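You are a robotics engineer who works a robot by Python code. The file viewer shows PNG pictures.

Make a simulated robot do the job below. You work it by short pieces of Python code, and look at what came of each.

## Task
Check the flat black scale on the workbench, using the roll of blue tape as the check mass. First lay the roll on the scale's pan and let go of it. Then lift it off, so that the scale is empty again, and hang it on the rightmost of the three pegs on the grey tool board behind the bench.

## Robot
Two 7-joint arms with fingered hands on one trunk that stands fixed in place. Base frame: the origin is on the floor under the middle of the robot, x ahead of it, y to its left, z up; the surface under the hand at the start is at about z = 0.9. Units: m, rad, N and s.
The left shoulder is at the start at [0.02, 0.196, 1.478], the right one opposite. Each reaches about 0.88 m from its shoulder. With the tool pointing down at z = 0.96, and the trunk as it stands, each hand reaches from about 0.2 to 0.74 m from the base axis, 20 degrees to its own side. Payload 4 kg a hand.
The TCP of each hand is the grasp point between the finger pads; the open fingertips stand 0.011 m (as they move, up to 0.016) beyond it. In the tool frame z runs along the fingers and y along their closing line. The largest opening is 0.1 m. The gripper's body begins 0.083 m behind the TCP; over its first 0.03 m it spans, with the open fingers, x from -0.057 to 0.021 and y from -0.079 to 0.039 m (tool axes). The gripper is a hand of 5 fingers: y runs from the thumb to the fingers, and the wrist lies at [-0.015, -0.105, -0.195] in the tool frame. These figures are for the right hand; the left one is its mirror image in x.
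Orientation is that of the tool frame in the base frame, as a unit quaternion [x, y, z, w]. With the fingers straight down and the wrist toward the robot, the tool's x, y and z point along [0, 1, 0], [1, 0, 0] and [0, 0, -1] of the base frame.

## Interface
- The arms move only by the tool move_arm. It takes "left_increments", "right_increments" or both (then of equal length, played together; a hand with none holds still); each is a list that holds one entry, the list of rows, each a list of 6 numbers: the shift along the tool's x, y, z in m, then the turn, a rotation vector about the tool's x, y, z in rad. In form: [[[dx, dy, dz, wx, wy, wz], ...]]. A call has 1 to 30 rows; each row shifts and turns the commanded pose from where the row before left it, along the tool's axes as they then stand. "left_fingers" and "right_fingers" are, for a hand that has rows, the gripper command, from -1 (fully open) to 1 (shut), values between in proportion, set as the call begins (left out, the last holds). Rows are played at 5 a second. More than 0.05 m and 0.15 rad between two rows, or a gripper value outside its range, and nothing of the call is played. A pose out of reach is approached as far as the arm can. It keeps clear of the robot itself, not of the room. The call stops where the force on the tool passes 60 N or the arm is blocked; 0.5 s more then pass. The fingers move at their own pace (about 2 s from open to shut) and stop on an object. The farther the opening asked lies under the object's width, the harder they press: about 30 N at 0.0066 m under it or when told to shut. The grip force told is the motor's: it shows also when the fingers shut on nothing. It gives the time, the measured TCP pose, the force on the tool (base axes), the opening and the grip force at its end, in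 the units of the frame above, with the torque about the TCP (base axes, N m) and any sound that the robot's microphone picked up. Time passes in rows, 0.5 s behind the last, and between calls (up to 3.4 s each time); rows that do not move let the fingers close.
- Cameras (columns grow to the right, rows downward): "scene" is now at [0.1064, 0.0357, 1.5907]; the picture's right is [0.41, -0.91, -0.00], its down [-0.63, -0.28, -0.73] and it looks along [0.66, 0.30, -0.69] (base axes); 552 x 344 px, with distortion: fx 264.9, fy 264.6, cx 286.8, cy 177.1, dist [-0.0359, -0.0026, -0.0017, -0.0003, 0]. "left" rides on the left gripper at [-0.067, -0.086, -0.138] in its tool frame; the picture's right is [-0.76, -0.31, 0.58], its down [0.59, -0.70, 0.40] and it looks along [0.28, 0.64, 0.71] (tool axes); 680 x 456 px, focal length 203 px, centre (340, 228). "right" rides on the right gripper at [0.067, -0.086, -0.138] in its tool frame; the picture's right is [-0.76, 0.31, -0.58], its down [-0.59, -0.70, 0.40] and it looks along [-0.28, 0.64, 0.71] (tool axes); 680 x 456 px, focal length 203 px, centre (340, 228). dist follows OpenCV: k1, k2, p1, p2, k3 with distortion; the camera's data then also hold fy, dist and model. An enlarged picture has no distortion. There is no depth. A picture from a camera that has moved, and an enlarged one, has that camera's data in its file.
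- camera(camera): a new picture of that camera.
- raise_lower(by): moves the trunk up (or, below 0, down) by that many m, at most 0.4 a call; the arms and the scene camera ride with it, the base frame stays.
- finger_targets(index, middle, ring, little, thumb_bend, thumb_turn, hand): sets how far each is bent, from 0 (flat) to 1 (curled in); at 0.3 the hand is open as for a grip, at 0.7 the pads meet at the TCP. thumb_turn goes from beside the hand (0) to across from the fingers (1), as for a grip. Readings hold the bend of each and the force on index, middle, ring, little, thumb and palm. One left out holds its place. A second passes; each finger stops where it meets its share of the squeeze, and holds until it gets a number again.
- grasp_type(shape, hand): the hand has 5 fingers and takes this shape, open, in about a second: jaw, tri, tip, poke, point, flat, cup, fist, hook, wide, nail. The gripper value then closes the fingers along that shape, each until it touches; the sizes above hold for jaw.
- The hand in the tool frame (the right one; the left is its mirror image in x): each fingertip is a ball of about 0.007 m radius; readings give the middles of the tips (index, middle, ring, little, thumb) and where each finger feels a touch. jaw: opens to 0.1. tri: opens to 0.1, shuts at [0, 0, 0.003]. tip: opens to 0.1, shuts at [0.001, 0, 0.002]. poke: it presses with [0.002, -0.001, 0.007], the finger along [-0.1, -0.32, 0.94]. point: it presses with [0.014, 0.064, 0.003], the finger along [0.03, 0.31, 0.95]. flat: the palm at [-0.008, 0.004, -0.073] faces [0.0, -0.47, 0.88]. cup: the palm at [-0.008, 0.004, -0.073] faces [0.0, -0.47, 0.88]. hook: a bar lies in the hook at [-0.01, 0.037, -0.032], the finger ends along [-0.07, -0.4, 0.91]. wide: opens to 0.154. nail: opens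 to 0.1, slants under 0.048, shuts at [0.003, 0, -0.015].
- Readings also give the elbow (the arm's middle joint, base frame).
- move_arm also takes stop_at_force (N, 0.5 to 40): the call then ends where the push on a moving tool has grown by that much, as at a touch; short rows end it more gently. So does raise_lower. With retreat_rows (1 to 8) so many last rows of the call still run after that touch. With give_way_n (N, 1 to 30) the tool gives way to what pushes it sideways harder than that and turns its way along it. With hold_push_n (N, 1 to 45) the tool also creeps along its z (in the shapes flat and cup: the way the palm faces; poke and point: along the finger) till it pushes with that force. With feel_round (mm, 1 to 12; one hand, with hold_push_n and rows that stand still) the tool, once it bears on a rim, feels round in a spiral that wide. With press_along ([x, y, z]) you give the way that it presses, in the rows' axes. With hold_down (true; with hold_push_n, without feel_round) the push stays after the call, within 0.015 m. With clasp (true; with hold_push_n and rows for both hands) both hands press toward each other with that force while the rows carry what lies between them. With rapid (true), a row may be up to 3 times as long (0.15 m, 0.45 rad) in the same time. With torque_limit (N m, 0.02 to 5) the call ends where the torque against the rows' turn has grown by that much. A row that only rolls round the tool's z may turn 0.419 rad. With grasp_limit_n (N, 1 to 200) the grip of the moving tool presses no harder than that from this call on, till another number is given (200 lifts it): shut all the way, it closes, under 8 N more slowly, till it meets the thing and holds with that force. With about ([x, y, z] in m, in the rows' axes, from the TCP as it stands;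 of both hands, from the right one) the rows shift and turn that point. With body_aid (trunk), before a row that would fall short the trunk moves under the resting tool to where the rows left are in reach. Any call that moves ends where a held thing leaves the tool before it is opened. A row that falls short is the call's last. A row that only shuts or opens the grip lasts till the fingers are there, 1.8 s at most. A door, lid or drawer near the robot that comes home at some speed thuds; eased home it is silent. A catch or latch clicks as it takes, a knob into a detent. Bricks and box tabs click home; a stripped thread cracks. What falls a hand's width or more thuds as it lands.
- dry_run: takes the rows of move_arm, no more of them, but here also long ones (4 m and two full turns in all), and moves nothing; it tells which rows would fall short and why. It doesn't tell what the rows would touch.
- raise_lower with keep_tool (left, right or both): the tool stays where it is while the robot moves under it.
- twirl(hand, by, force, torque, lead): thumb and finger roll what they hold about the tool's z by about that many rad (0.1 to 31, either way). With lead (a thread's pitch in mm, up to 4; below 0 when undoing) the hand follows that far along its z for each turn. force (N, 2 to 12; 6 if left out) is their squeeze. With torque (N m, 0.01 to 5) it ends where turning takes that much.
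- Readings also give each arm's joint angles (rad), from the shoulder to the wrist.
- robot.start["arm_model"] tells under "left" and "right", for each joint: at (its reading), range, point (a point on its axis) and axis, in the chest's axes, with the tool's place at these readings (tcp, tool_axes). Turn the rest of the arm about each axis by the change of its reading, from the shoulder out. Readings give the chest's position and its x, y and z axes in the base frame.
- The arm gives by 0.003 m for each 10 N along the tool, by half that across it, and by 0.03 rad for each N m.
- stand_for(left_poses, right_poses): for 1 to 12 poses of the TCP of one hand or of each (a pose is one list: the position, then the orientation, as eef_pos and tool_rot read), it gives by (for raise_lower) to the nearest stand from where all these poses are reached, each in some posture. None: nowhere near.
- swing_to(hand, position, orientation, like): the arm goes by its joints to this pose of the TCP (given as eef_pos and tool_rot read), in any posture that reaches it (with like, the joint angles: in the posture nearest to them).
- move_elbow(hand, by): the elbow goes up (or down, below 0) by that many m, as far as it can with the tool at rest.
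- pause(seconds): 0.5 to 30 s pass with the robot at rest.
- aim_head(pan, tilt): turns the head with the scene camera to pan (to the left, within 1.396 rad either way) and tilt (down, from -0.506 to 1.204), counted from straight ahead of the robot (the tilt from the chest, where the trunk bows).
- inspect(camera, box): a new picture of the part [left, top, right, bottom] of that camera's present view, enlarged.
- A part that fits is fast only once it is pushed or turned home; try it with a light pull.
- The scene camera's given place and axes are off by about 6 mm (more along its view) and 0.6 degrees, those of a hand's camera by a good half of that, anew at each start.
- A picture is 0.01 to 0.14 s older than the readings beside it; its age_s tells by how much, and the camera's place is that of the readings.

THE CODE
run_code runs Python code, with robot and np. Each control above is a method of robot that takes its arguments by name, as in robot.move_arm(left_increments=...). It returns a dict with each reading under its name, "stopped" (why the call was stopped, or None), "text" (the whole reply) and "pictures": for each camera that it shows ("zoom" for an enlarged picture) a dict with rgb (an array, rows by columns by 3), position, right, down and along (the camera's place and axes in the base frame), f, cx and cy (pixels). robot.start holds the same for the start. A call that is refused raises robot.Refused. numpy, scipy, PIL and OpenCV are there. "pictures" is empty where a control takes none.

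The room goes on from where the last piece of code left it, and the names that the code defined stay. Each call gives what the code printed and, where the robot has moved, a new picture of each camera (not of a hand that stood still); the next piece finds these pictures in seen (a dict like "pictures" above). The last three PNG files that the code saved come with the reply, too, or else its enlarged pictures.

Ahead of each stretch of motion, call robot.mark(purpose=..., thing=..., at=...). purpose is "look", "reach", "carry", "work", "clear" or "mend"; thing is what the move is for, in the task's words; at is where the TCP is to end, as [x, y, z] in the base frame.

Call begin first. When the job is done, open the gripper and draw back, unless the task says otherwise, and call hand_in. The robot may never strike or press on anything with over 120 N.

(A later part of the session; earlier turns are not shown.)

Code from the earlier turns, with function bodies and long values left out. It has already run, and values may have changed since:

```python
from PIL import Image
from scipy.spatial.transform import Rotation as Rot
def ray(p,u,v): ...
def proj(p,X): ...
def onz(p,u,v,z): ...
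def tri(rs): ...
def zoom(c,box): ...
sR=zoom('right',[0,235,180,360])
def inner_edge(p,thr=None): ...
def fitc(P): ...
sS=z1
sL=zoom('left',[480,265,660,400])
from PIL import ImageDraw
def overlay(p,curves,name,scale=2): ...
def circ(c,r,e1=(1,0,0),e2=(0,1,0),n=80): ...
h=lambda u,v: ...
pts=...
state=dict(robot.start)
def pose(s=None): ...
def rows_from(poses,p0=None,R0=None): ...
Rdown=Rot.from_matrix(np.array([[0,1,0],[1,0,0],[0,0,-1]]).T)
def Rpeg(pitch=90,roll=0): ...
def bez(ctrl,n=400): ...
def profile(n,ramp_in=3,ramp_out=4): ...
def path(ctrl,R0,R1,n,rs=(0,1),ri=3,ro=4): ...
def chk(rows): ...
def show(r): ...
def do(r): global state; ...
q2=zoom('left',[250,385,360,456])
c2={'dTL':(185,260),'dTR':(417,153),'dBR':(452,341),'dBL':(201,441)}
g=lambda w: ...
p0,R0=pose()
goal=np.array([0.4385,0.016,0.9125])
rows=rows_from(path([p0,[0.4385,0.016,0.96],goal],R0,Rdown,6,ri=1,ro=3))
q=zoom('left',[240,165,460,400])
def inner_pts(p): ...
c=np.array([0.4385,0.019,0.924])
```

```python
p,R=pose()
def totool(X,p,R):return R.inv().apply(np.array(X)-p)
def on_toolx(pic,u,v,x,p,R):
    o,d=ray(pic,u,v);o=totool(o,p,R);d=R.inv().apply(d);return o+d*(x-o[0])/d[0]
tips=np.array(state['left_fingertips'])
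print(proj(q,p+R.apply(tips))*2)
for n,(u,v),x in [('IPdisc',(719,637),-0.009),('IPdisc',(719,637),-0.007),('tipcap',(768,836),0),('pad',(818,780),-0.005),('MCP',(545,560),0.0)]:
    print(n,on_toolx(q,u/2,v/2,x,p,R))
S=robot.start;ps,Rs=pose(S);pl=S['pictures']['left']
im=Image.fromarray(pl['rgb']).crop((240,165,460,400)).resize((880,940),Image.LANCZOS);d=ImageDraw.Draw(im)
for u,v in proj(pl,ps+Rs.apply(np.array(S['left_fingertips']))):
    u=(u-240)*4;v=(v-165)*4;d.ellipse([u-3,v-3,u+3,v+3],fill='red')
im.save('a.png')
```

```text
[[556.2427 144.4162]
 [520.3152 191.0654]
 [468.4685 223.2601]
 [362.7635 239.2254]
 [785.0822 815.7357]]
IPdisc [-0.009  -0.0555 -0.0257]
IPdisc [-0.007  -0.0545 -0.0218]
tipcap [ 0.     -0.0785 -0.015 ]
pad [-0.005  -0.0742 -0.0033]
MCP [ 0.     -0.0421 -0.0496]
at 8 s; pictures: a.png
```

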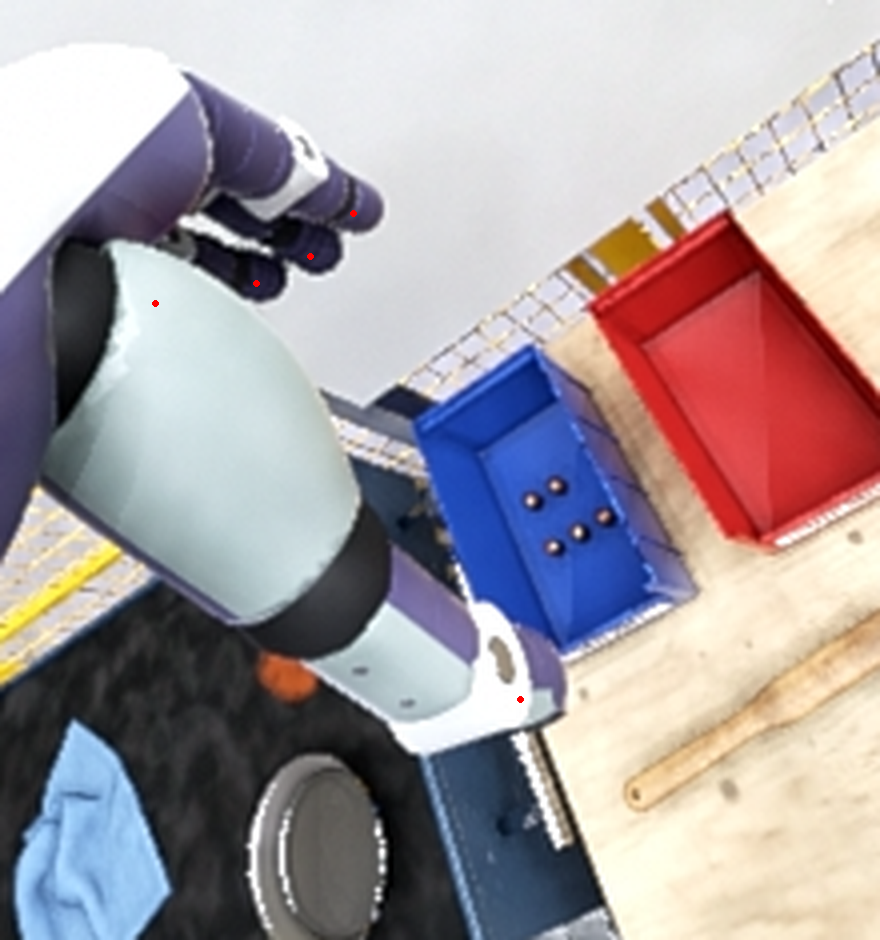

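```python
p0,R0=pose()
goal=np.array([0.3916,0.017,0.952])
rows=rows_from(path([p0,p0+[-0.002,0,0.04],[0.42,0.017,0.956],goal],R0,Rdown,6,ri=1,ro=2));print(chk(rows))
robot.mark(purpose='mend',thing='roll of blue tape',at=goal.tolist())
r=do(robot.move_arm(left_increments=[rows]))
r=do(robot.grasp_type(shape='tri',hand='left'))
```

```text
(6, np.float64(0.0165), np.float64(0.001))
stopped None
time_s: 9.1
left_eef_pos: [0.392, 0.0162, 0.9509]
left_tool_rot: [0.707, 0.708, 0.0, 0.0]
left_ft_force: [0.0, -0.5, 0.0]
left_moment: [0.0, 0.0, -0.01]
left_grip_width: 0.1364
left_grip_force: 0.0
left_shape: wide
left_bend: [0.18, 0.19, 0.18, 0.08, 0.0, 1.0]
left_finger forces: [0.0, 0.0, 0.0, 0.1, 0.0, 0.0]
left_fingertips: [[-0.0063, 0.0744, -0.0117], [0.0108, 0.0739, -0.008], [0.0283, 0.0746, -0.0107], [0.0447, 0.0687, -0.0339], [0.0007, -0.0756, -0.0081]]
left_joint angles: [0.71, 0.494, -1.613, 1.812, 0.045, -1.316, 1.597]
left_elbow: [0.2261, 0.3292, 1.2367]
left joints allow a turn about the tool's z of: [1.571, -1.745]
trunk travel left (down, up): [-0.675, 0.072]
chest position: [0.0015, 0.0007, 1.4777]
chest axes: [[1.0, 0.0002, -0.0015], [-0.0002, 1.0, 0.0], [0.0015, 0.0, 1.0]]
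head pan, tilt: [0.422, 0.756]
stopped None
time_s: 10.0
left_eef_pos: [0.3922, 0.0161, 0.951]
left_tool_rot: [0.707, 0.708, 0.0, -0.001]
left_ft_force: [0.6, 0.1, 0.3]
left_moment: [0.04, -0.01, 0.04]
left_grip_width: 0.1
left_grip_force: 0.0
left_shape: tri
left_bend: [0.31, 0.3, 0.91, 0.91, 0.21, 0.99]
left_finger forces: [0.0, 0.1, 0.1, 0.1, 0.0, 0.0]
left_fingertips: [[-0.009, 0.0565, -0.0002], [0.0091, 0.0587, 0.0041], [0.0234, -0.0136, -0.0358], [0.0349, -0.0133, -0.0411], [-0.0037, -0.058, 0.0033]]
left_joint angles: [0.71, 0.494, -1.613, 1.812, 0.045, -1.316, 1.597]
left_elbow: [0.2261, 0.3292, 1.2367]
trunk travel left (down, up): [-0.675, 0.072]
chest position: [0.0015, 0.0007, 1.4777]
chest axes: [[1.0, 0.0002, -0.0015], [-0.0002, 1.0, 0.0], [0.0015, 0.0, 1.0]]
head pan, tilt: [0.422, 0.756]
at 10 s; pictures: scene, left
```

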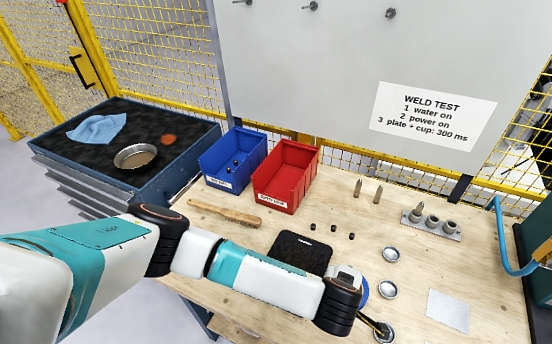

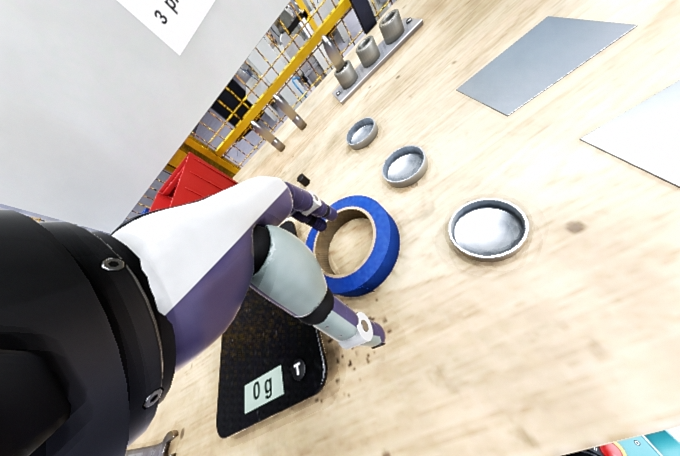

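```python
q=zoom('left',[270,175,430,320])
c=np.array([0.438,0.019,0.924])
overlay(q,[(circ(c,0.056),'red'),(circ(c,0.038),'red'),(circ(c-[0,0,0.025],0.056),'lime'),(circ(c-[0,0,0.025],0.038),'lime')],'a.png')
```

```text
at 10 s; pictures: a.png
```

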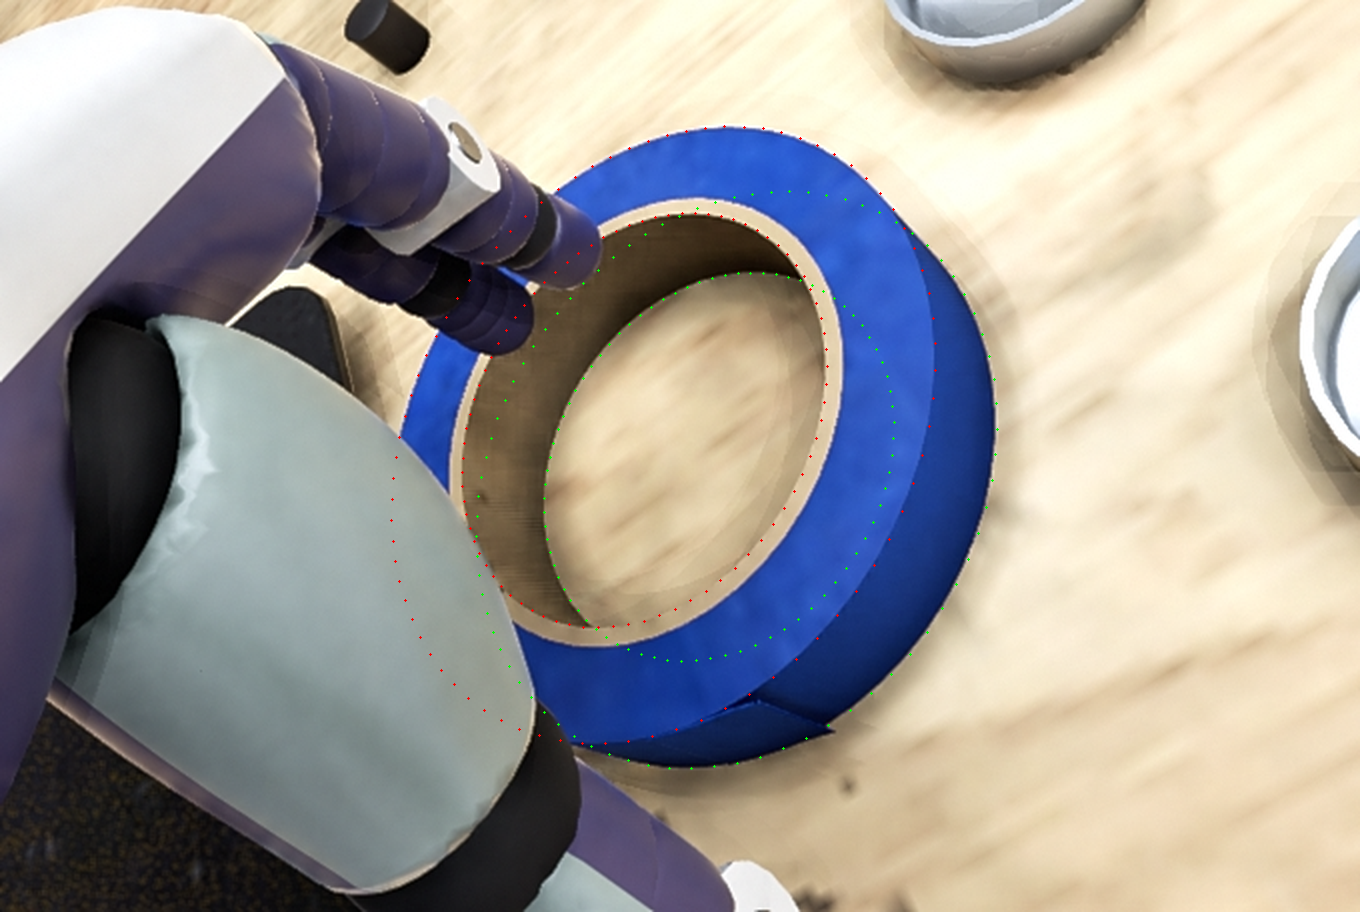

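```python
g=lambda w:float(1-2*w/0.1)
p0,R0=pose()
goal=np.array([0.3916,0.019,0.9175])
rows=rows_from(path([p0,[0.3916,0.019,0.935],goal],R0,Rdown,4,ri=1,ro=2));print(chk(rows))
robot.mark(purpose='reach',thing='roll of blue tape',at=goal.tolist())
r=do(robot.move_arm(left_increments=[rows],left_fingers=g(0.05)))
if r['stopped'] is None and max(r['left_finger forces'])<1.0:
    r=do(robot.move_arm(left_increments=[[[0]*6]],left_fingers=1,grasp_limit_n=22))
```

```text
(4, np.float64(0.0135), np.float64(0.001))
stopped None
time_s: 11.3
left_eef_pos: [0.3919, 0.0211, 0.9181]
left_tool_rot: [0.709, 0.705, 0.0, 0.0]
left_ft_force: [0.5, 0.0, -0.9]
left_moment: [0.02, 0.04, -0.01]
left_grip_width: 0.0536
left_grip_force: 0.1
left_shape: tri
left_bend: [0.49, 0.51, 0.94, 0.96, 0.47, 1.0]
left_finger forces: [0.0, 0.0, 0.0, 0.0, 0.0, 0.0]
left_fingertips: [[-0.0094, 0.0334, 0.0043], [0.0085, 0.0309, 0.0034], [0.0242, -0.0171, -0.0406], [0.0346, -0.0158, -0.0486], [0.0005, -0.0323, 0.0028]]
left_joint angles: [0.668, 0.475, -1.621, 1.712, -0.002, -1.232, 1.609]
left_elbow: [0.2179, 0.3273, 1.229]
left joints allow a turn about the tool's z of: [1.571, -2.269]
trunk travel left (down, up): [-0.675, 0.072]
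chest position: [0.0016, 0.0007, 1.4777]
chest axes: [[1.0, 0.0002, -0.0016], [-0.0002, 1.0, 0.0], [0.0016, 0.0, 1.0]]
head pan, tilt: [0.422, 0.756]
stopped None
time_s: 13.4
left_eef_pos: [0.3919, 0.0211, 0.9181]
left_tool_rot: [0.709, 0.705, 0.0, 0.0]
left_ft_force: [-0.4, 0.0, 0.0]
left_mean force: [-0.03, -0.12, 0.09]
left_moment: [0.01, -0.06, 0.01]
left_grip_width: 0.0164
left_grip_force: 22.0
left_shape: tri
left_bend: [0.67, 0.67, 0.95, 0.98, 0.63, 1.0]
left_finger forces: [7.2, 8.4, 0.1, 0.0, 15.4, 0.0]
left_fingertips: [[-0.0081, 0.0125, 0.0032], [0.0087, 0.0115, 0.0023], [0.0238, -0.0178, -0.0443], [0.0331, -0.017, -0.0521], [-0.0007, -0.0156, 0.002]]
left_touch: [[-0.0091, 0.0083, 0.0037], [0.0101, 0.007, 0.0032], -, -, [-0.0002, -0.0114, 0.0019]]
left_joint angles: [0.668, 0.475, -1.621, 1.714, -0.002, -1.232, 1.609]
left_elbow: [0.2179, 0.3273, 1.229]
left joints allow a turn about the tool's z of: [1.571, -2.269]
trunk travel left (down, up): [-0.675, 0.072]
chest position: [0.0016, 0.0007, 1.4777]
chest axes: [[1.0, 0.0002, -0.0016], [-0.0002, 1.0, 0.0001], [0.0016, -0.0001, 1.0]]
head pan, tilt: [0.422, 0.756]
at 13 s; pictures: scene, left
```

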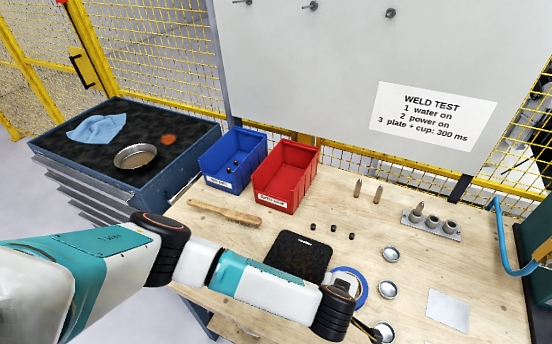

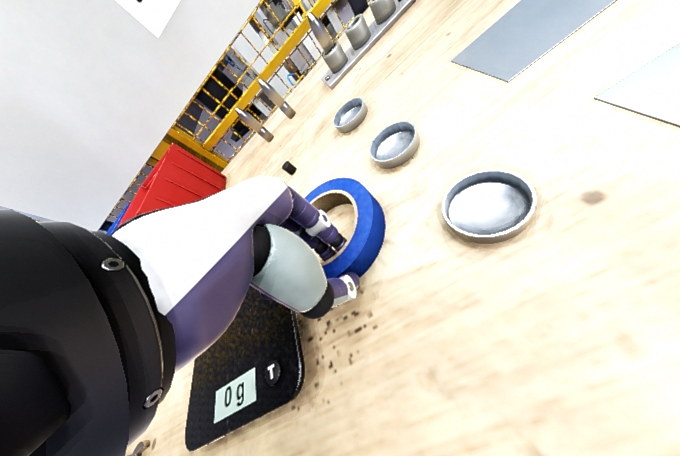

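```python
qg=zoom('left',[270,165,420,310]);pg,Rg=pose()
p0,R0=pose()
goal=np.array([0.400,0.169,0.954])
rows=rows_from(path([p0,p0+[0,-0.004,0.075],[0.396,0.08,0.985],[0.400,0.169,0.995],goal],R0,Rdown,11,ri=2,ro=3));print(chk(rows))
robot.mark(purpose='carry',thing='roll of blue tape',at=[0.400,0.169,0.937])
r=do(robot.move_arm(left_increments=[rows]))
q=zoom('left',[270,165,420,310])
def ringcurves(p,R,ct,Rr=Rot.identity()):
    out=[]
    for dz,col in((0,'red'),(0.025,'lime')):
        for rad in(0.056,0.038):
            out.append((p+R.apply(ct+Rr.apply(circ([0,0,dz],rad))),col))
    return out
ct=totool([0.438,0.019,0.924],pg,Rg);print(ct)
overlay(qg,ringcurves(pg,Rg,ct),'a.png');overlay(q,ringcurves(*pose(),ct),'b.png')
```

```text
(11, np.float64(0.0237), np.float64(0.001))
stopped None
time_s: 16.1
left_eef_pos: [0.4011, 0.1693, 0.9544]
left_tool_rot: [0.707, 0.707, 0.002, 0.001]
left_ft_force: [-0.1, -0.5, -1.7]
left_moment: [-0.02, 0.05, 0.03]
left_grip_width: 0.0125
left_grip_force: 21.7
left_shape: tri
left_bend: [0.66, 0.67, 1.0, 1.0, 0.63, 1.0]
left_finger forces: [8.7, 10.6, 0.1, 0.0, 19.8, 0.0]
left_fingertips: [[-0.0081, 0.0125, 0.0032], [0.007, 0.0114, 0.0037], [0.0229, -0.0195, -0.0536], [0.0319, -0.0164, -0.0623], [-0.0011, -0.015, 0.0027]]
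left_touch: [[-0.0089, 0.0076, 0.0023], [0.008, 0.0067, 0.0028], -, -, [-0.0025, -0.0114, 0.0034]]
left_joint angles: [0.712, 0.88, -1.595, 1.916, 0.051, -1.04, 1.56]
left_elbow: [0.1784, 0.4408, 1.2943]
left joints allow a turn about the tool's z of: [1.222, -2.094]
trunk travel left (down, up): [-0.675, 0.072]
chest position: [0.0016, -0.0002, 1.4801]
chest axes: [[1.0, 0.0, -0.0014], [0.0, 1.0, 0.0001], [0.0014, -0.0001, 1.0]]
head pan, tilt: [0.422, 0.756]
[-0.0018  0.0461 -0.0059]
at 16 s; pictures: scene, left, a.png, b.png
```

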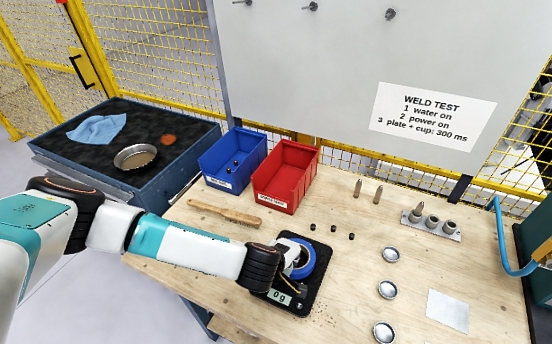

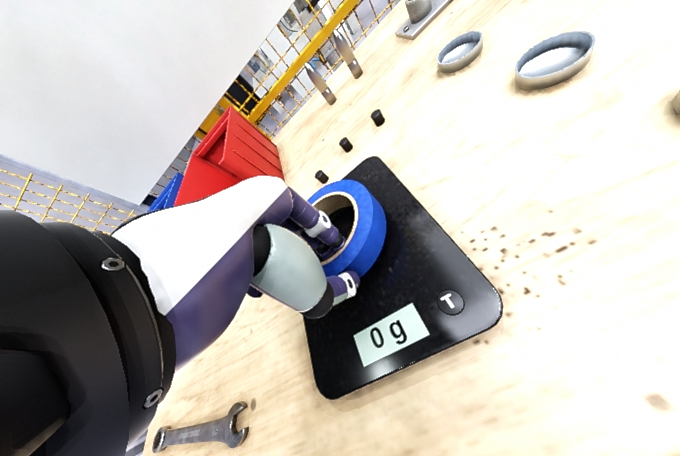

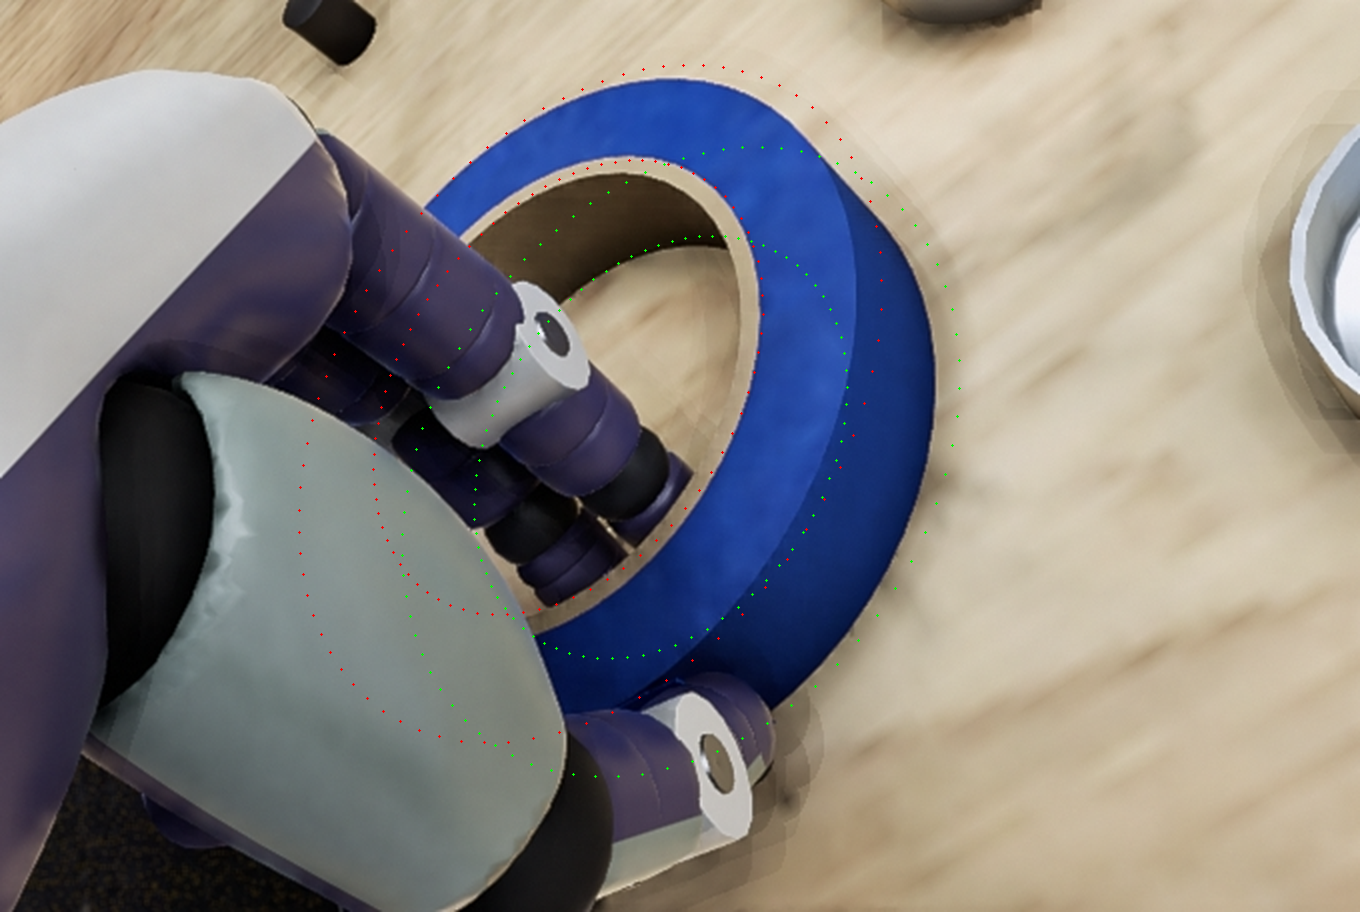

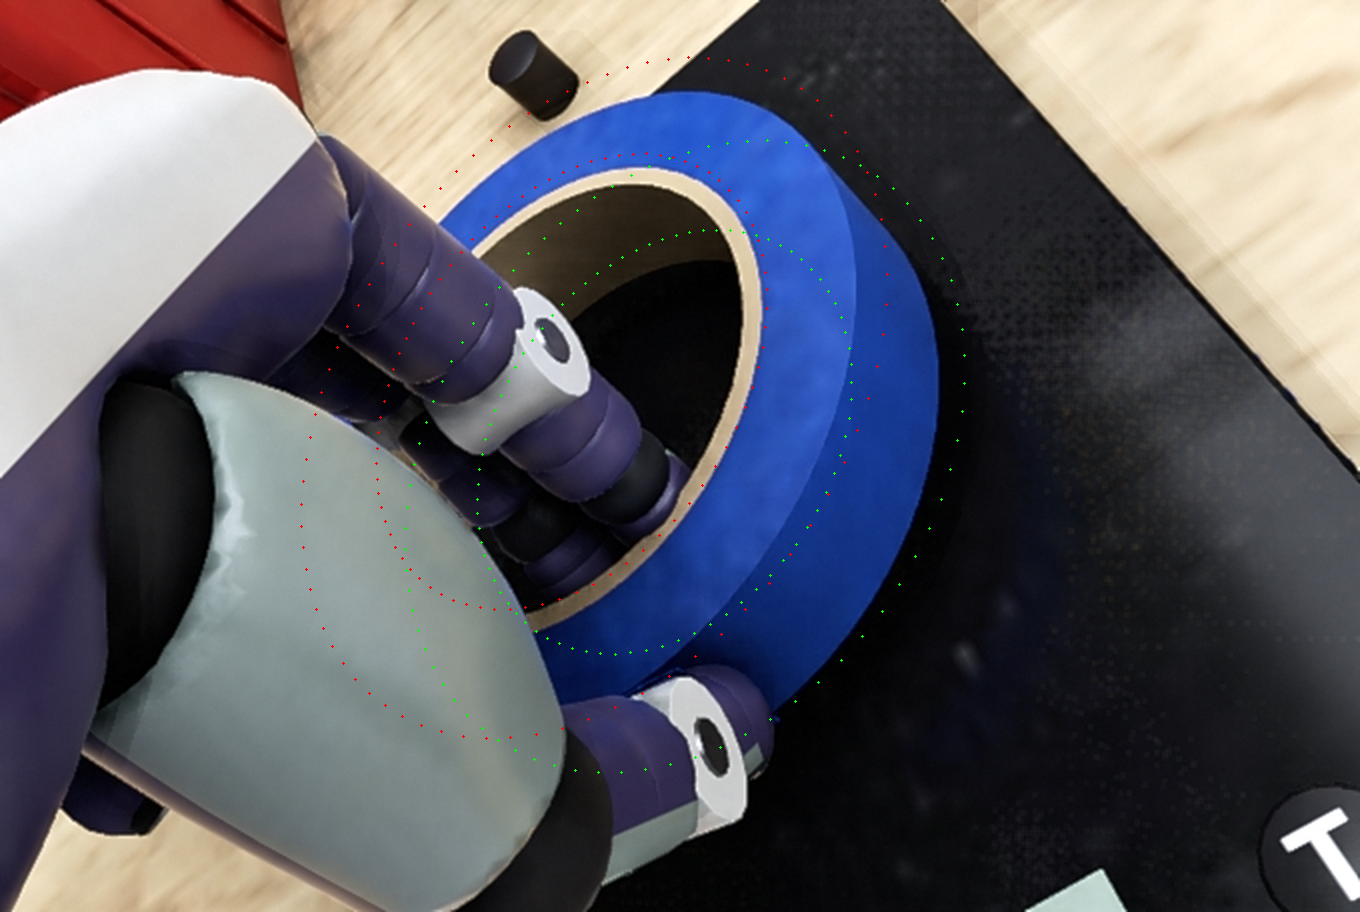

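```python
p0,R0=pose()
goal=np.array([0.400,0.169,0.9365])
rows=rows_from(path([p0,goal],R0,R0,5,ri=0,ro=2));print(chk(rows))
robot.mark(purpose='carry',thing='roll of blue tape',at=goal.tolist())
r=do(robot.move_arm(left_increments=[rows],stop_at_force=4))
```

```text
(5, np.float64(0.0045), np.float64(0.0))
stopped None
time_s: 17.5
left_eef_pos: [0.3991, 0.1681, 0.9362]
left_tool_rot: [0.707, 0.707, 0.002, 0.001]
left_ft_force: [0.7, -0.1, 0.0]
left_moment: [0.02, -0.04, 0.02]
left_grip_width: 0.0125
left_grip_force: 21.8
left_shape: tri
left_bend: [0.67, 0.67, 1.0, 1.0, 0.63, 1.0]
left_finger forces: [9.7, 11.7, 0.1, 0.1, 20.3, 0.0]
left_fingertips: [[-0.0078, 0.0125, 0.0031], [0.0065, 0.0106, 0.0024], [0.0238, -0.0205, -0.0549], [0.0319, -0.0171, -0.0627], [-0.0009, -0.0159, 0.0022]]
left_touch: [[-0.0102, 0.0084, 0.003], [0.0082, 0.0069, 0.0025], -, -, [-0.0003, -0.0112, 0.0035]]
left_joint angles: [0.682, 0.855, -1.593, 1.866, 0.016, -1.012, 1.578]
left_elbow: [0.1752, 0.4369, 1.2865]
left joints allow a turn about the tool's z of: [5.934, -2.094]
trunk travel left (down, up): [-0.675, 0.072]
chest position: [0.0017, -0.0001, 1.4801]
chest axes: [[1.0, -0.0003, -0.0015], [0.0003, 1.0, 0.0], [0.0015, 0.0, 1.0]]
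head pan, tilt: [0.422, 0.756]
at 18 s; pictures: scene, left
```

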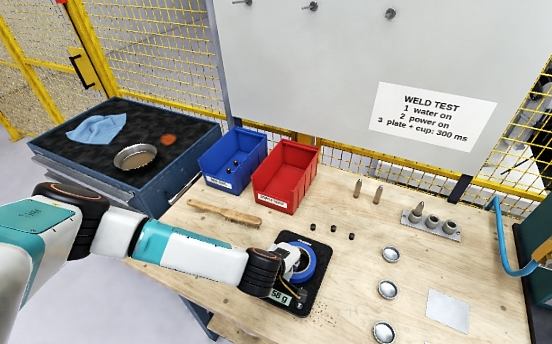

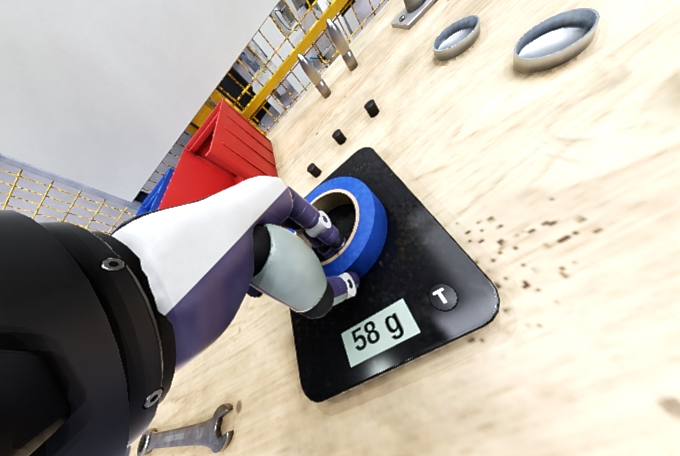

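```python
p0,R0=pose()
goal=p0+[0,0,0.03]
robot.mark(purpose='clear',thing='roll of blue tape',at=goal.tolist())
rows=[[0,0,0.0005,0,0,0],[0]*6,[0]*6]+rows_from(path([p0,goal],R0,R0,4,ri=1,ro=1))
r=do(robot.move_arm(left_increments=[rows],left_fingers=g(0.056)))
w1=zoom('left',[270,165,480,400])
r=do(robot.pause(seconds=1.5))
w2=zoom('left',[270,165,480,400])
```

```text
stopped None
time_s: 20.5
left_eef_pos: [0.3995, 0.1674, 0.965]
left_tool_rot: [0.707, 0.707, 0.002, 0.001]
left_ft_force: [0.0, 0.2, 0.5]
left_moment: [0.03, -0.02, -0.03]
left_grip_width: 0.0562
left_grip_force: 0.2
left_shape: tri
left_bend: [0.48, 0.48, 0.94, 0.96, 0.47, 1.0]
left_finger forces: [0.0, 0.0, 0.0, 0.0, 0.0, 0.1]
left_fingertips: [[-0.0093, 0.0354, 0.0037], [0.0082, 0.0352, 0.0041], [0.0247, -0.0169, -0.0415], [0.0328, -0.0159, -0.049], [-0.0006, -0.0363, 0.0028]]
left_joint angles: [0.733, 0.892, -1.602, 1.957, 0.065, -1.068, 1.557]
left_elbow: [0.1795, 0.4433, 1.3003]
left joints allow a turn about the tool's z of: [1.222, -1.92]
trunk travel left (down, up): [-0.675, 0.072]
chest position: [-0.0, 0.0004, 1.4784]
chest axes: [[1.0, 0.0003, -0.0016], [-0.0003, 1.0, 0.0], [0.0016, 0.0, 1.0]]
head pan, tilt: [0.422, 0.756]
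stopped None
time_s: 22.0
left_eef_pos: [0.4012, 0.1671, 0.9637]
left_tool_rot: [0.707, 0.707, 0.002, 0.001]
left_ft_force: [0.0, 0.1, 0.0]
left_mean force: [0.0, -0.05, -0.02]
left_moment: [-0.02, -0.02, -0.05]
left_grip_width: 0.0562
left_grip_force: 0.0
left_shape: tri
left_bend: [0.48, 0.48, 0.94, 0.96, 0.47, 1.0]
left_finger forces: [0.0, 0.0, 0.0, 0.1, 0.0, 0.0]
left_fingertips: [[-0.0093, 0.0354, 0.0037], [0.0082, 0.0352, 0.0041], [0.0247, -0.0169, -0.0415], [0.0328, -0.0159, -0.049], [-0.0006, -0.0363, 0.0028]]
left_joint angles: [0.733, 0.89, -1.602, 1.957, 0.065, -1.066, 1.557]
left_elbow: [0.1795, 0.4433, 1.3003]
trunk travel left (down, up): [-0.675, 0.072]
chest position: [0.0034, 0.0014, 1.478]
chest axes: [[1.0, -0.0003, -0.0023], [0.0003, 1.0, -0.0001], [0.0023, 0.0001, 1.0]]
head pan, tilt: [0.422, 0.756]
at 22 s; pictures: scene, left, 042_zoom.png, 044_zoom.png
```

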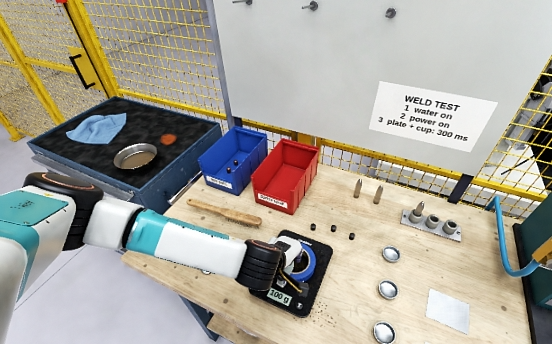

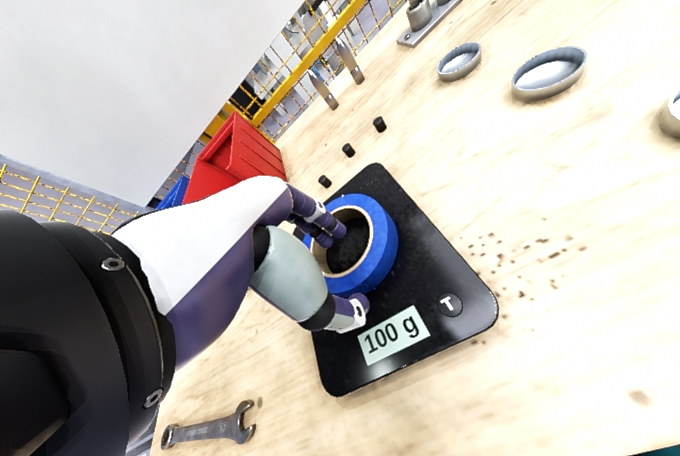

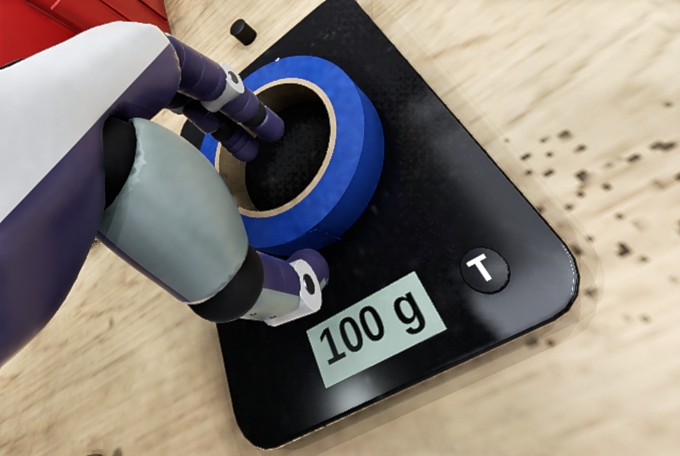

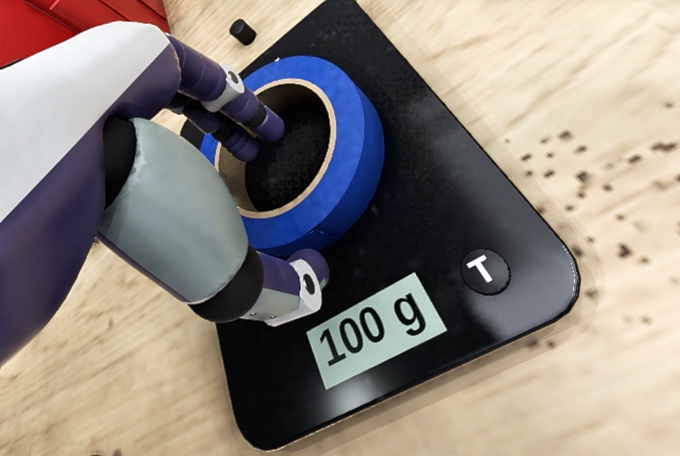

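```python
q=zoom('left',[270,170,430,315])
c=np.array([0.4445,0.169,0.942])
overlay(q,[(circ(c,0.056),'red'),(circ(c,0.038),'red'),(circ(c-[0,0,0.025],0.056),'lime'),(circ(c-[0,0,0.025],0.038),'lime')],'a.png')
pegtip=np.array([0.8005,0.108,1.4575]);pegbase=np.array([0.878,0.1075,1.4495])
ax=(pegbase-pegtip)/np.linalg.norm(pegbase-pegtip);print(ax,np.degrees(np.arcsin(ax[2])))
cm=np.array([0,0.045,0.0065])
for roll in (0,20,35):
    Rp=Rpeg(84,roll)
    up=np.array([0.1045,0,0.9945])
    cfin=pegtip+0.052*ax-0.034*up
    tfin=cfin-Rp.apply(cm); tin=tfin+0.018*up; tpre=tin-0.09*ax
    wr=tfin+Rp.apply([0.015,-0.105,-0.195])
    print(roll,tfin,tin,tpre,np.linalg.norm(wr-[0.021,0.197,1.478]))
    P=[([0.4,0.169,0.936],Rdown),([0.4,0.169,1.05],Rdown),([0.55,0.14,1.3],Rpeg(55,roll*.6)),(tpre,Rp),(tin,Rp),(tfin,Rp)]
    print(robot.dry_run(left_increments=[rows_from(P)])['text'])
```

```text
[ 0.9947 -0.0064 -0.1027] -5.893407445076951
0 [0.8375 0.1077 1.3743] [0.8394 0.1077 1.3922] [0.7499 0.1082 1.4014] 0.6440742090574585
every row is in reach
left fingertips at the last pose, as now bent (base frame): [[0.843, 0.1, 1.409], [0.843, 0.118, 1.409], [0.793, 0.133, 1.362], [0.785, 0.142, 1.364], [0.835, 0.109, 1.339]]
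20 [0.8375 0.1227 1.3769] [0.8394 0.1227 1.3948] [0.7499 0.1233 1.4041] 0.6368912589982467
every row is in reach
left fingertips at the last pose, as now bent (base frame): [[0.843, 0.104, 1.407], [0.843, 0.121, 1.413], [0.793, 0.151, 1.374], [0.785, 0.159, 1.379], [0.835, 0.136, 1.343]]
35 [0.8375 0.1329 1.3822] [0.8394 0.1329 1.4001] [0.7499 0.1335 1.4094] 0.631186463346484
every row is in reach
left fingertips at the last pose, as now bent (base frame): [[0.843, 0.107, 1.406], [0.843, 0.122, 1.416], [0.793, 0.161, 1.386], [0.785, 0.168, 1.393], [0.835, 0.155, 1.353]]
at 22 s; pictures: scene, a.png
```

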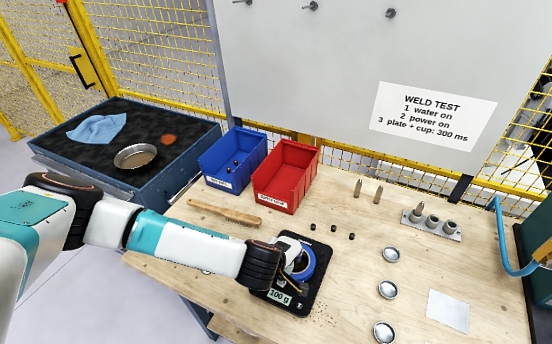

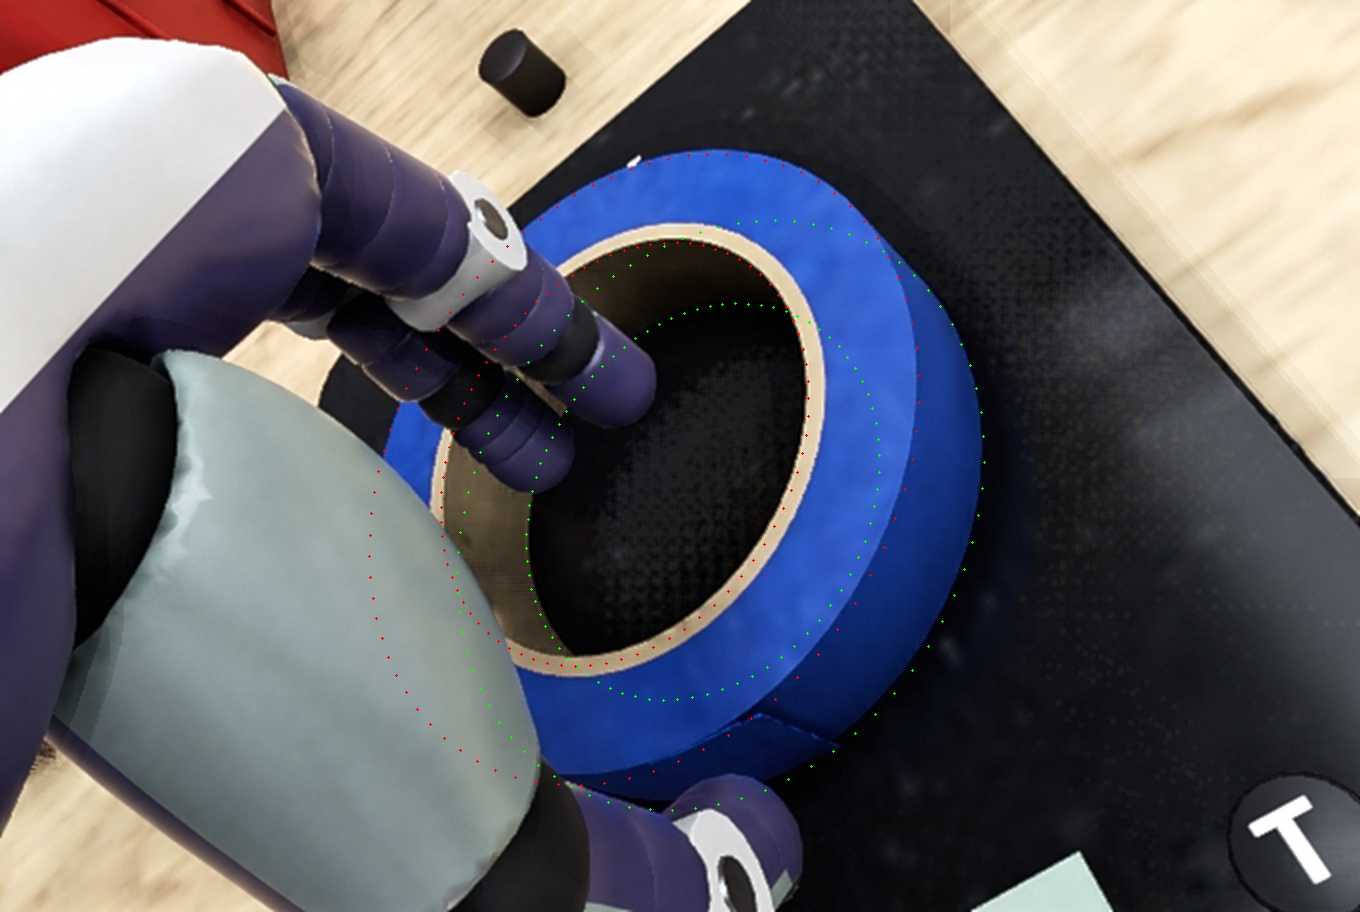

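```python
p0,R0=pose()
goal=np.array([0.3998,0.169,0.9335])
rows=rows_from(path([p0,goal],R0,R0,4,ri=1,ro=2));print(chk(rows))
robot.mark(purpose='reach',thing='roll of blue tape',at=goal.tolist())
r=do(robot.move_arm(left_increments=[rows],left_fingers=g(0.044)))
if r['stopped'] is None and max(r['left_finger forces'])<1.0:
    r=do(robot.move_arm(left_increments=[[[0]*6]],left_fingers=1,grasp_limit_n=22))
qg=zoom('left',[270,165,420,310]);pg,Rg=pose()
ct=np.array([0,0.045,-0.0075])
overlay(qg,ringcurves(pg,Rg,ct),'a.png')
```

```text
(4, np.float64(0.0121), np.float64(0.0))
stopped None
time_s: 23.3
left_eef_pos: [0.3969, 0.1702, 0.9354]
left_tool_rot: [0.707, 0.707, 0.002, 0.001]
left_ft_force: [-0.3, 1.0, 0.0]
left_moment: [0.0, -0.03, -0.01]
left_grip_width: 0.0446
left_grip_force: 0.0
left_shape: tri
left_bend: [0.53, 0.53, 0.93, 0.96, 0.51, 1.0]
left_finger forces: [0.0, 0.0, 0.1, 0.0, 0.0, 0.1]
left_fingertips: [[-0.0087, 0.029, 0.0042], [0.009, 0.029, 0.0029], [0.0246, -0.0154, -0.0412], [0.0328, -0.0159, -0.049], [0.0001, -0.0297, 0.0023]]
left_joint angles: [0.684, 0.859, -1.6, 1.869, 0.012, -1.012, 1.583]
left_elbow: [0.1757, 0.4351, 1.286]
left joints allow a turn about the tool's z of: [5.934, -2.094]
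trunk travel left (down, up): [-0.675, 0.072]
chest position: [0.0007, 0.0007, 1.4772]
chest axes: [[1.0, -0.0001, -0.0015], [0.0001, 1.0, 0.0], [0.0015, 0.0, 1.0]]
head pan, tilt: [0.422, 0.756]
stopped None
time_s: 25.4
left_eef_pos: [0.3968, 0.1707, 0.9352]
left_tool_rot: [0.707, 0.707, 0.002, 0.001]
left_ft_force: [0.3, -0.2, 1.2]
left_mean force: [-0.17, 0.07, 0.17]
left_moment: [0.02, 0.0, 0.01]
left_grip_width: 0.017
left_grip_force: 15.1
left_shape: tri
left_bend: [0.66, 0.66, 0.95, 0.97, 0.63, 1.0]
left_finger forces: [3.9, 5.5, 0.0, 0.1, 9.4, 0.0]
left_fingertips: [[-0.008, 0.0143, 0.0032], [0.0089, 0.0118, 0.0027], [0.0234, -0.0175, -0.0425], [0.0325, -0.0156, -0.0503], [-0.0013, -0.0143, 0.002]]
left_touch: [[-0.0092, 0.0091, 0.0032], [0.0101, 0.0071, 0.0029], -, -, [-0.0009, -0.0099, 0.0024]]
left_joint angles: [0.684, 0.859, -1.6, 1.868, 0.012, -1.009, 1.581]
left_elbow: [0.1757, 0.4351, 1.286]
left joints allow a turn about the tool's z of: [5.934, -2.094]
trunk travel left (down, up): [-0.675, 0.072]
chest position: [0.0007, 0.0007, 1.4772]
chest axes: [[1.0, 0.0003, -0.0016], [-0.0003, 1.0, 0.0], [0.0016, 0.0, 1.0]]
head pan, tilt: [0.422, 0.756]
at 25 s; pictures: scene, left, a.png
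```

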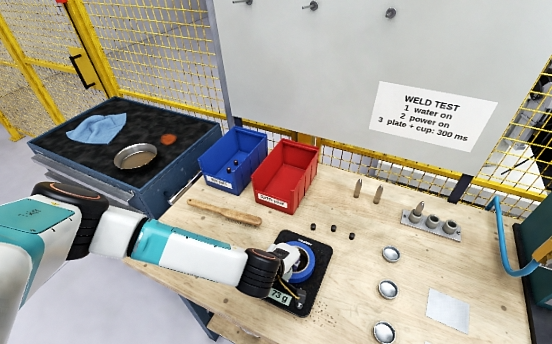

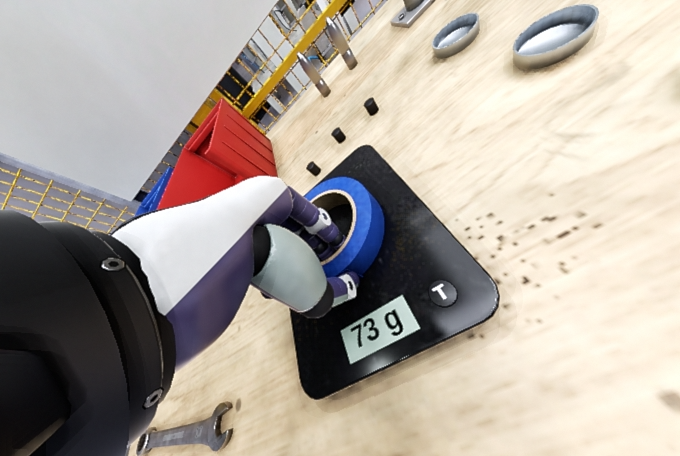

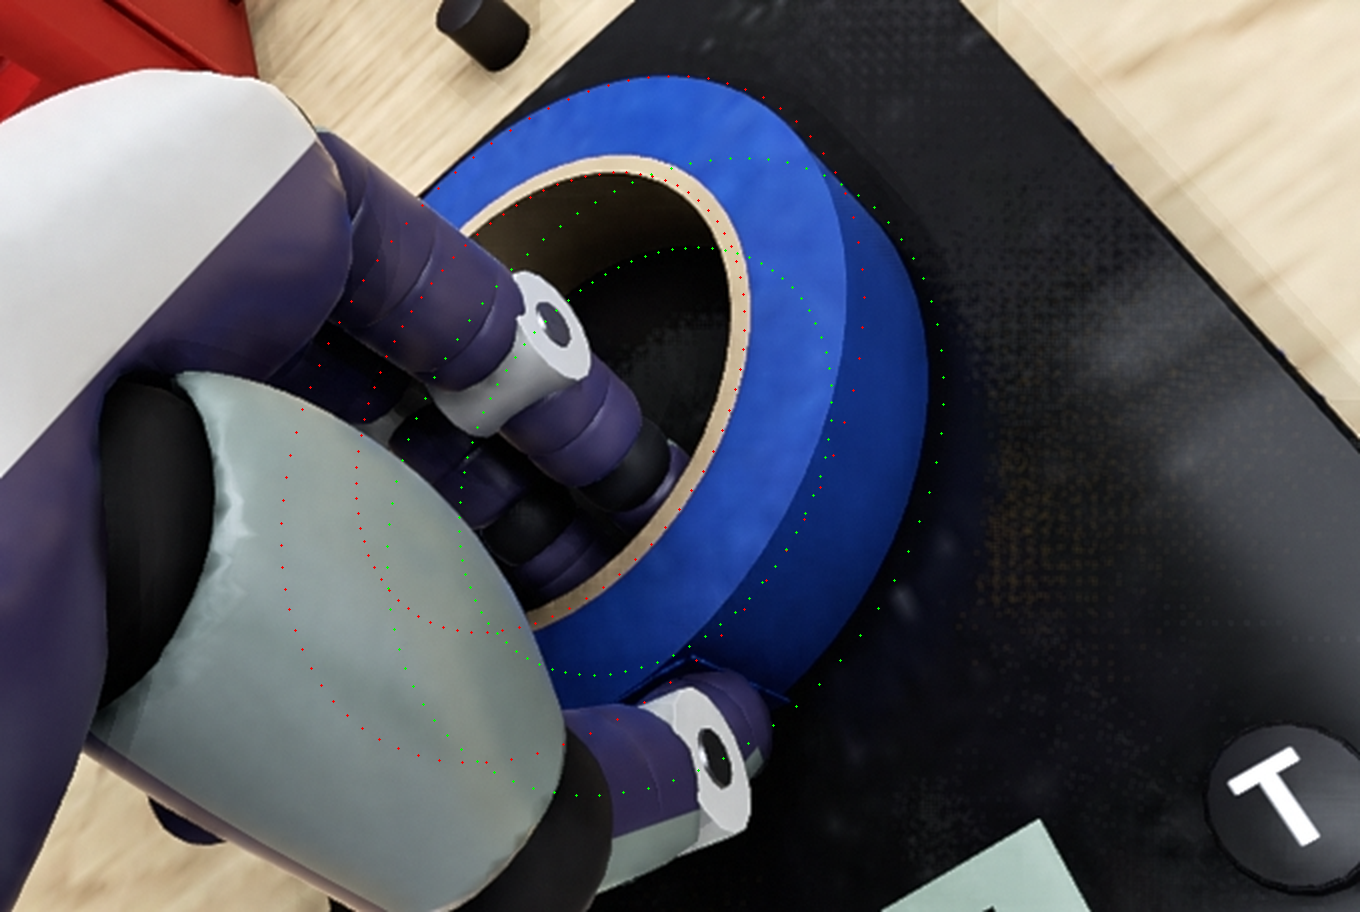

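```python
p0,R0=pose()
Rp=Rpeg(84,0)
tpre=np.array([0.745,0.107,1.402])
P=path([p0,p0+[0,0,0.22],[0.56,0.115,1.40],tpre],R0,Rp,21,rs=(0.06,0.93),ri=4,ro=4)
rows=[[0]*6]+rows_from(P);print(chk(rows))
d=robot.dry_run(left_increments=[rows]);print(d['text'])
assert 'every row is in reach' in d['text'] and chk(rows)[1]<0.05 and chk(rows)[2]<0.15
robot.mark(purpose='carry',thing='roll of blue tape',at=[0.838,0.108,1.374])
r=do(robot.move_arm(left_increments=[rows]))
```

```text
(22, np.float64(0.0375), np.float64(0.099))
every row is in reach
left fingertips at the last pose, as now bent (base frame): [[0.75, 0.098, 1.414], [0.75, 0.115, 1.412], [0.701, 0.13, 1.388], [0.694, 0.139, 1.39], [0.746, 0.105, 1.385]]
stopped None
time_s: 30.2
left_eef_pos: [0.7451, 0.1068, 1.4009]
left_tool_rot: [0.525, 0.527, 0.472, 0.473]
left_ft_force: [-0.4, 0.5, -1.0]
left_moment: [0.02, 0.04, -0.01]
left_grip_width: 0.0107
left_grip_force: 22.1
left_shape: tri
left_bend: [0.68, 0.67, 1.0, 1.0, 0.64, 1.0]
left_finger forces: [6.9, 11.3, 0.1, 0.0, 19.1, 0.0]
left_fingertips: [[-0.0069, 0.0098, 0.0026], [0.0065, 0.0102, 0.0031], [0.0232, -0.0189, -0.0554], [0.0322, -0.017, -0.0631], [-0.0016, -0.0155, 0.0028]]
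left_touch: [[-0.009, 0.0057, 0.0035], [0.0064, 0.0067, 0.0029], -, -, [-0.0015, -0.0093, 0.0025]]
left_joint angles: [1.147, 0.508, -1.365, 1.374, -1.075, -1.018, 2.073]
left_elbow: [0.3064, 0.335, 1.3523]
left joints allow a turn about the tool's z of: [2.269, -3.142]
trunk travel left (down, up): [-0.675, 0.072]
chest position: [0.0009, 0.0007, 1.4768]
chest axes: [[1.0, -0.0002, -0.0017], [0.0002, 1.0, 0.0], [0.0017, 0.0, 1.0]]
head pan, tilt: [0.422, 0.756]
at 30 s; pictures: scene, left
```

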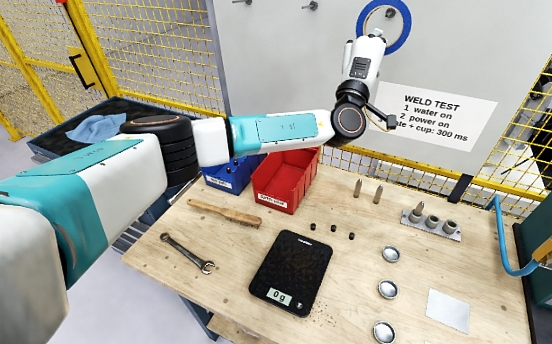

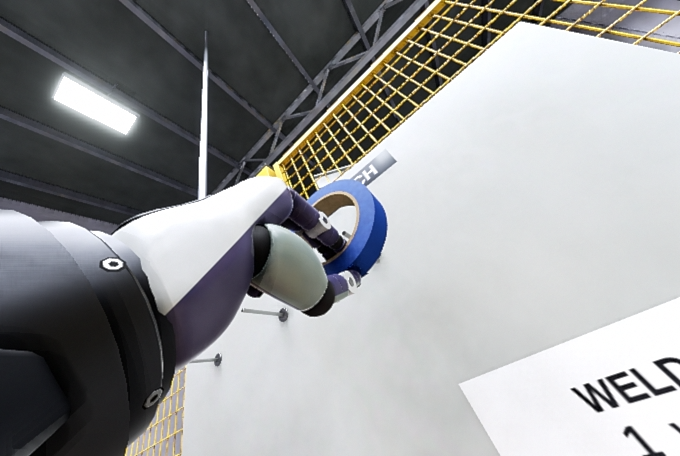

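```python
p,R=pose()
ct=np.array([0.0,0.045,-0.0075])
peg=(np.linspace(pegtip,pegbase,12),'yellow')
q=zoom('left',[270,165,420,310]);overlay(q,ringcurves(p,R,ct)+[peg],'a.png')
rr=robot.camera(camera='right')['pictures']['right']
u,v=proj(rr,[0.79,0.108,1.44])[0];print(u,v)
q2=zoom('right',[int(u-75),max(0,int(v-50)),int(u+75),max(0,int(v-50))+100]);overlay(q2,ringcurves(p,R,ct)+[peg],'b.png')
q3=zoom('scene',[335,0,435,64]);overlay(q3,ringcurves(p,R,ct)+[peg],'c.png')
```

```text
231.44227854278148 104.82517583217631
at 30 s; pictures: a.png, b.png, c.png
```

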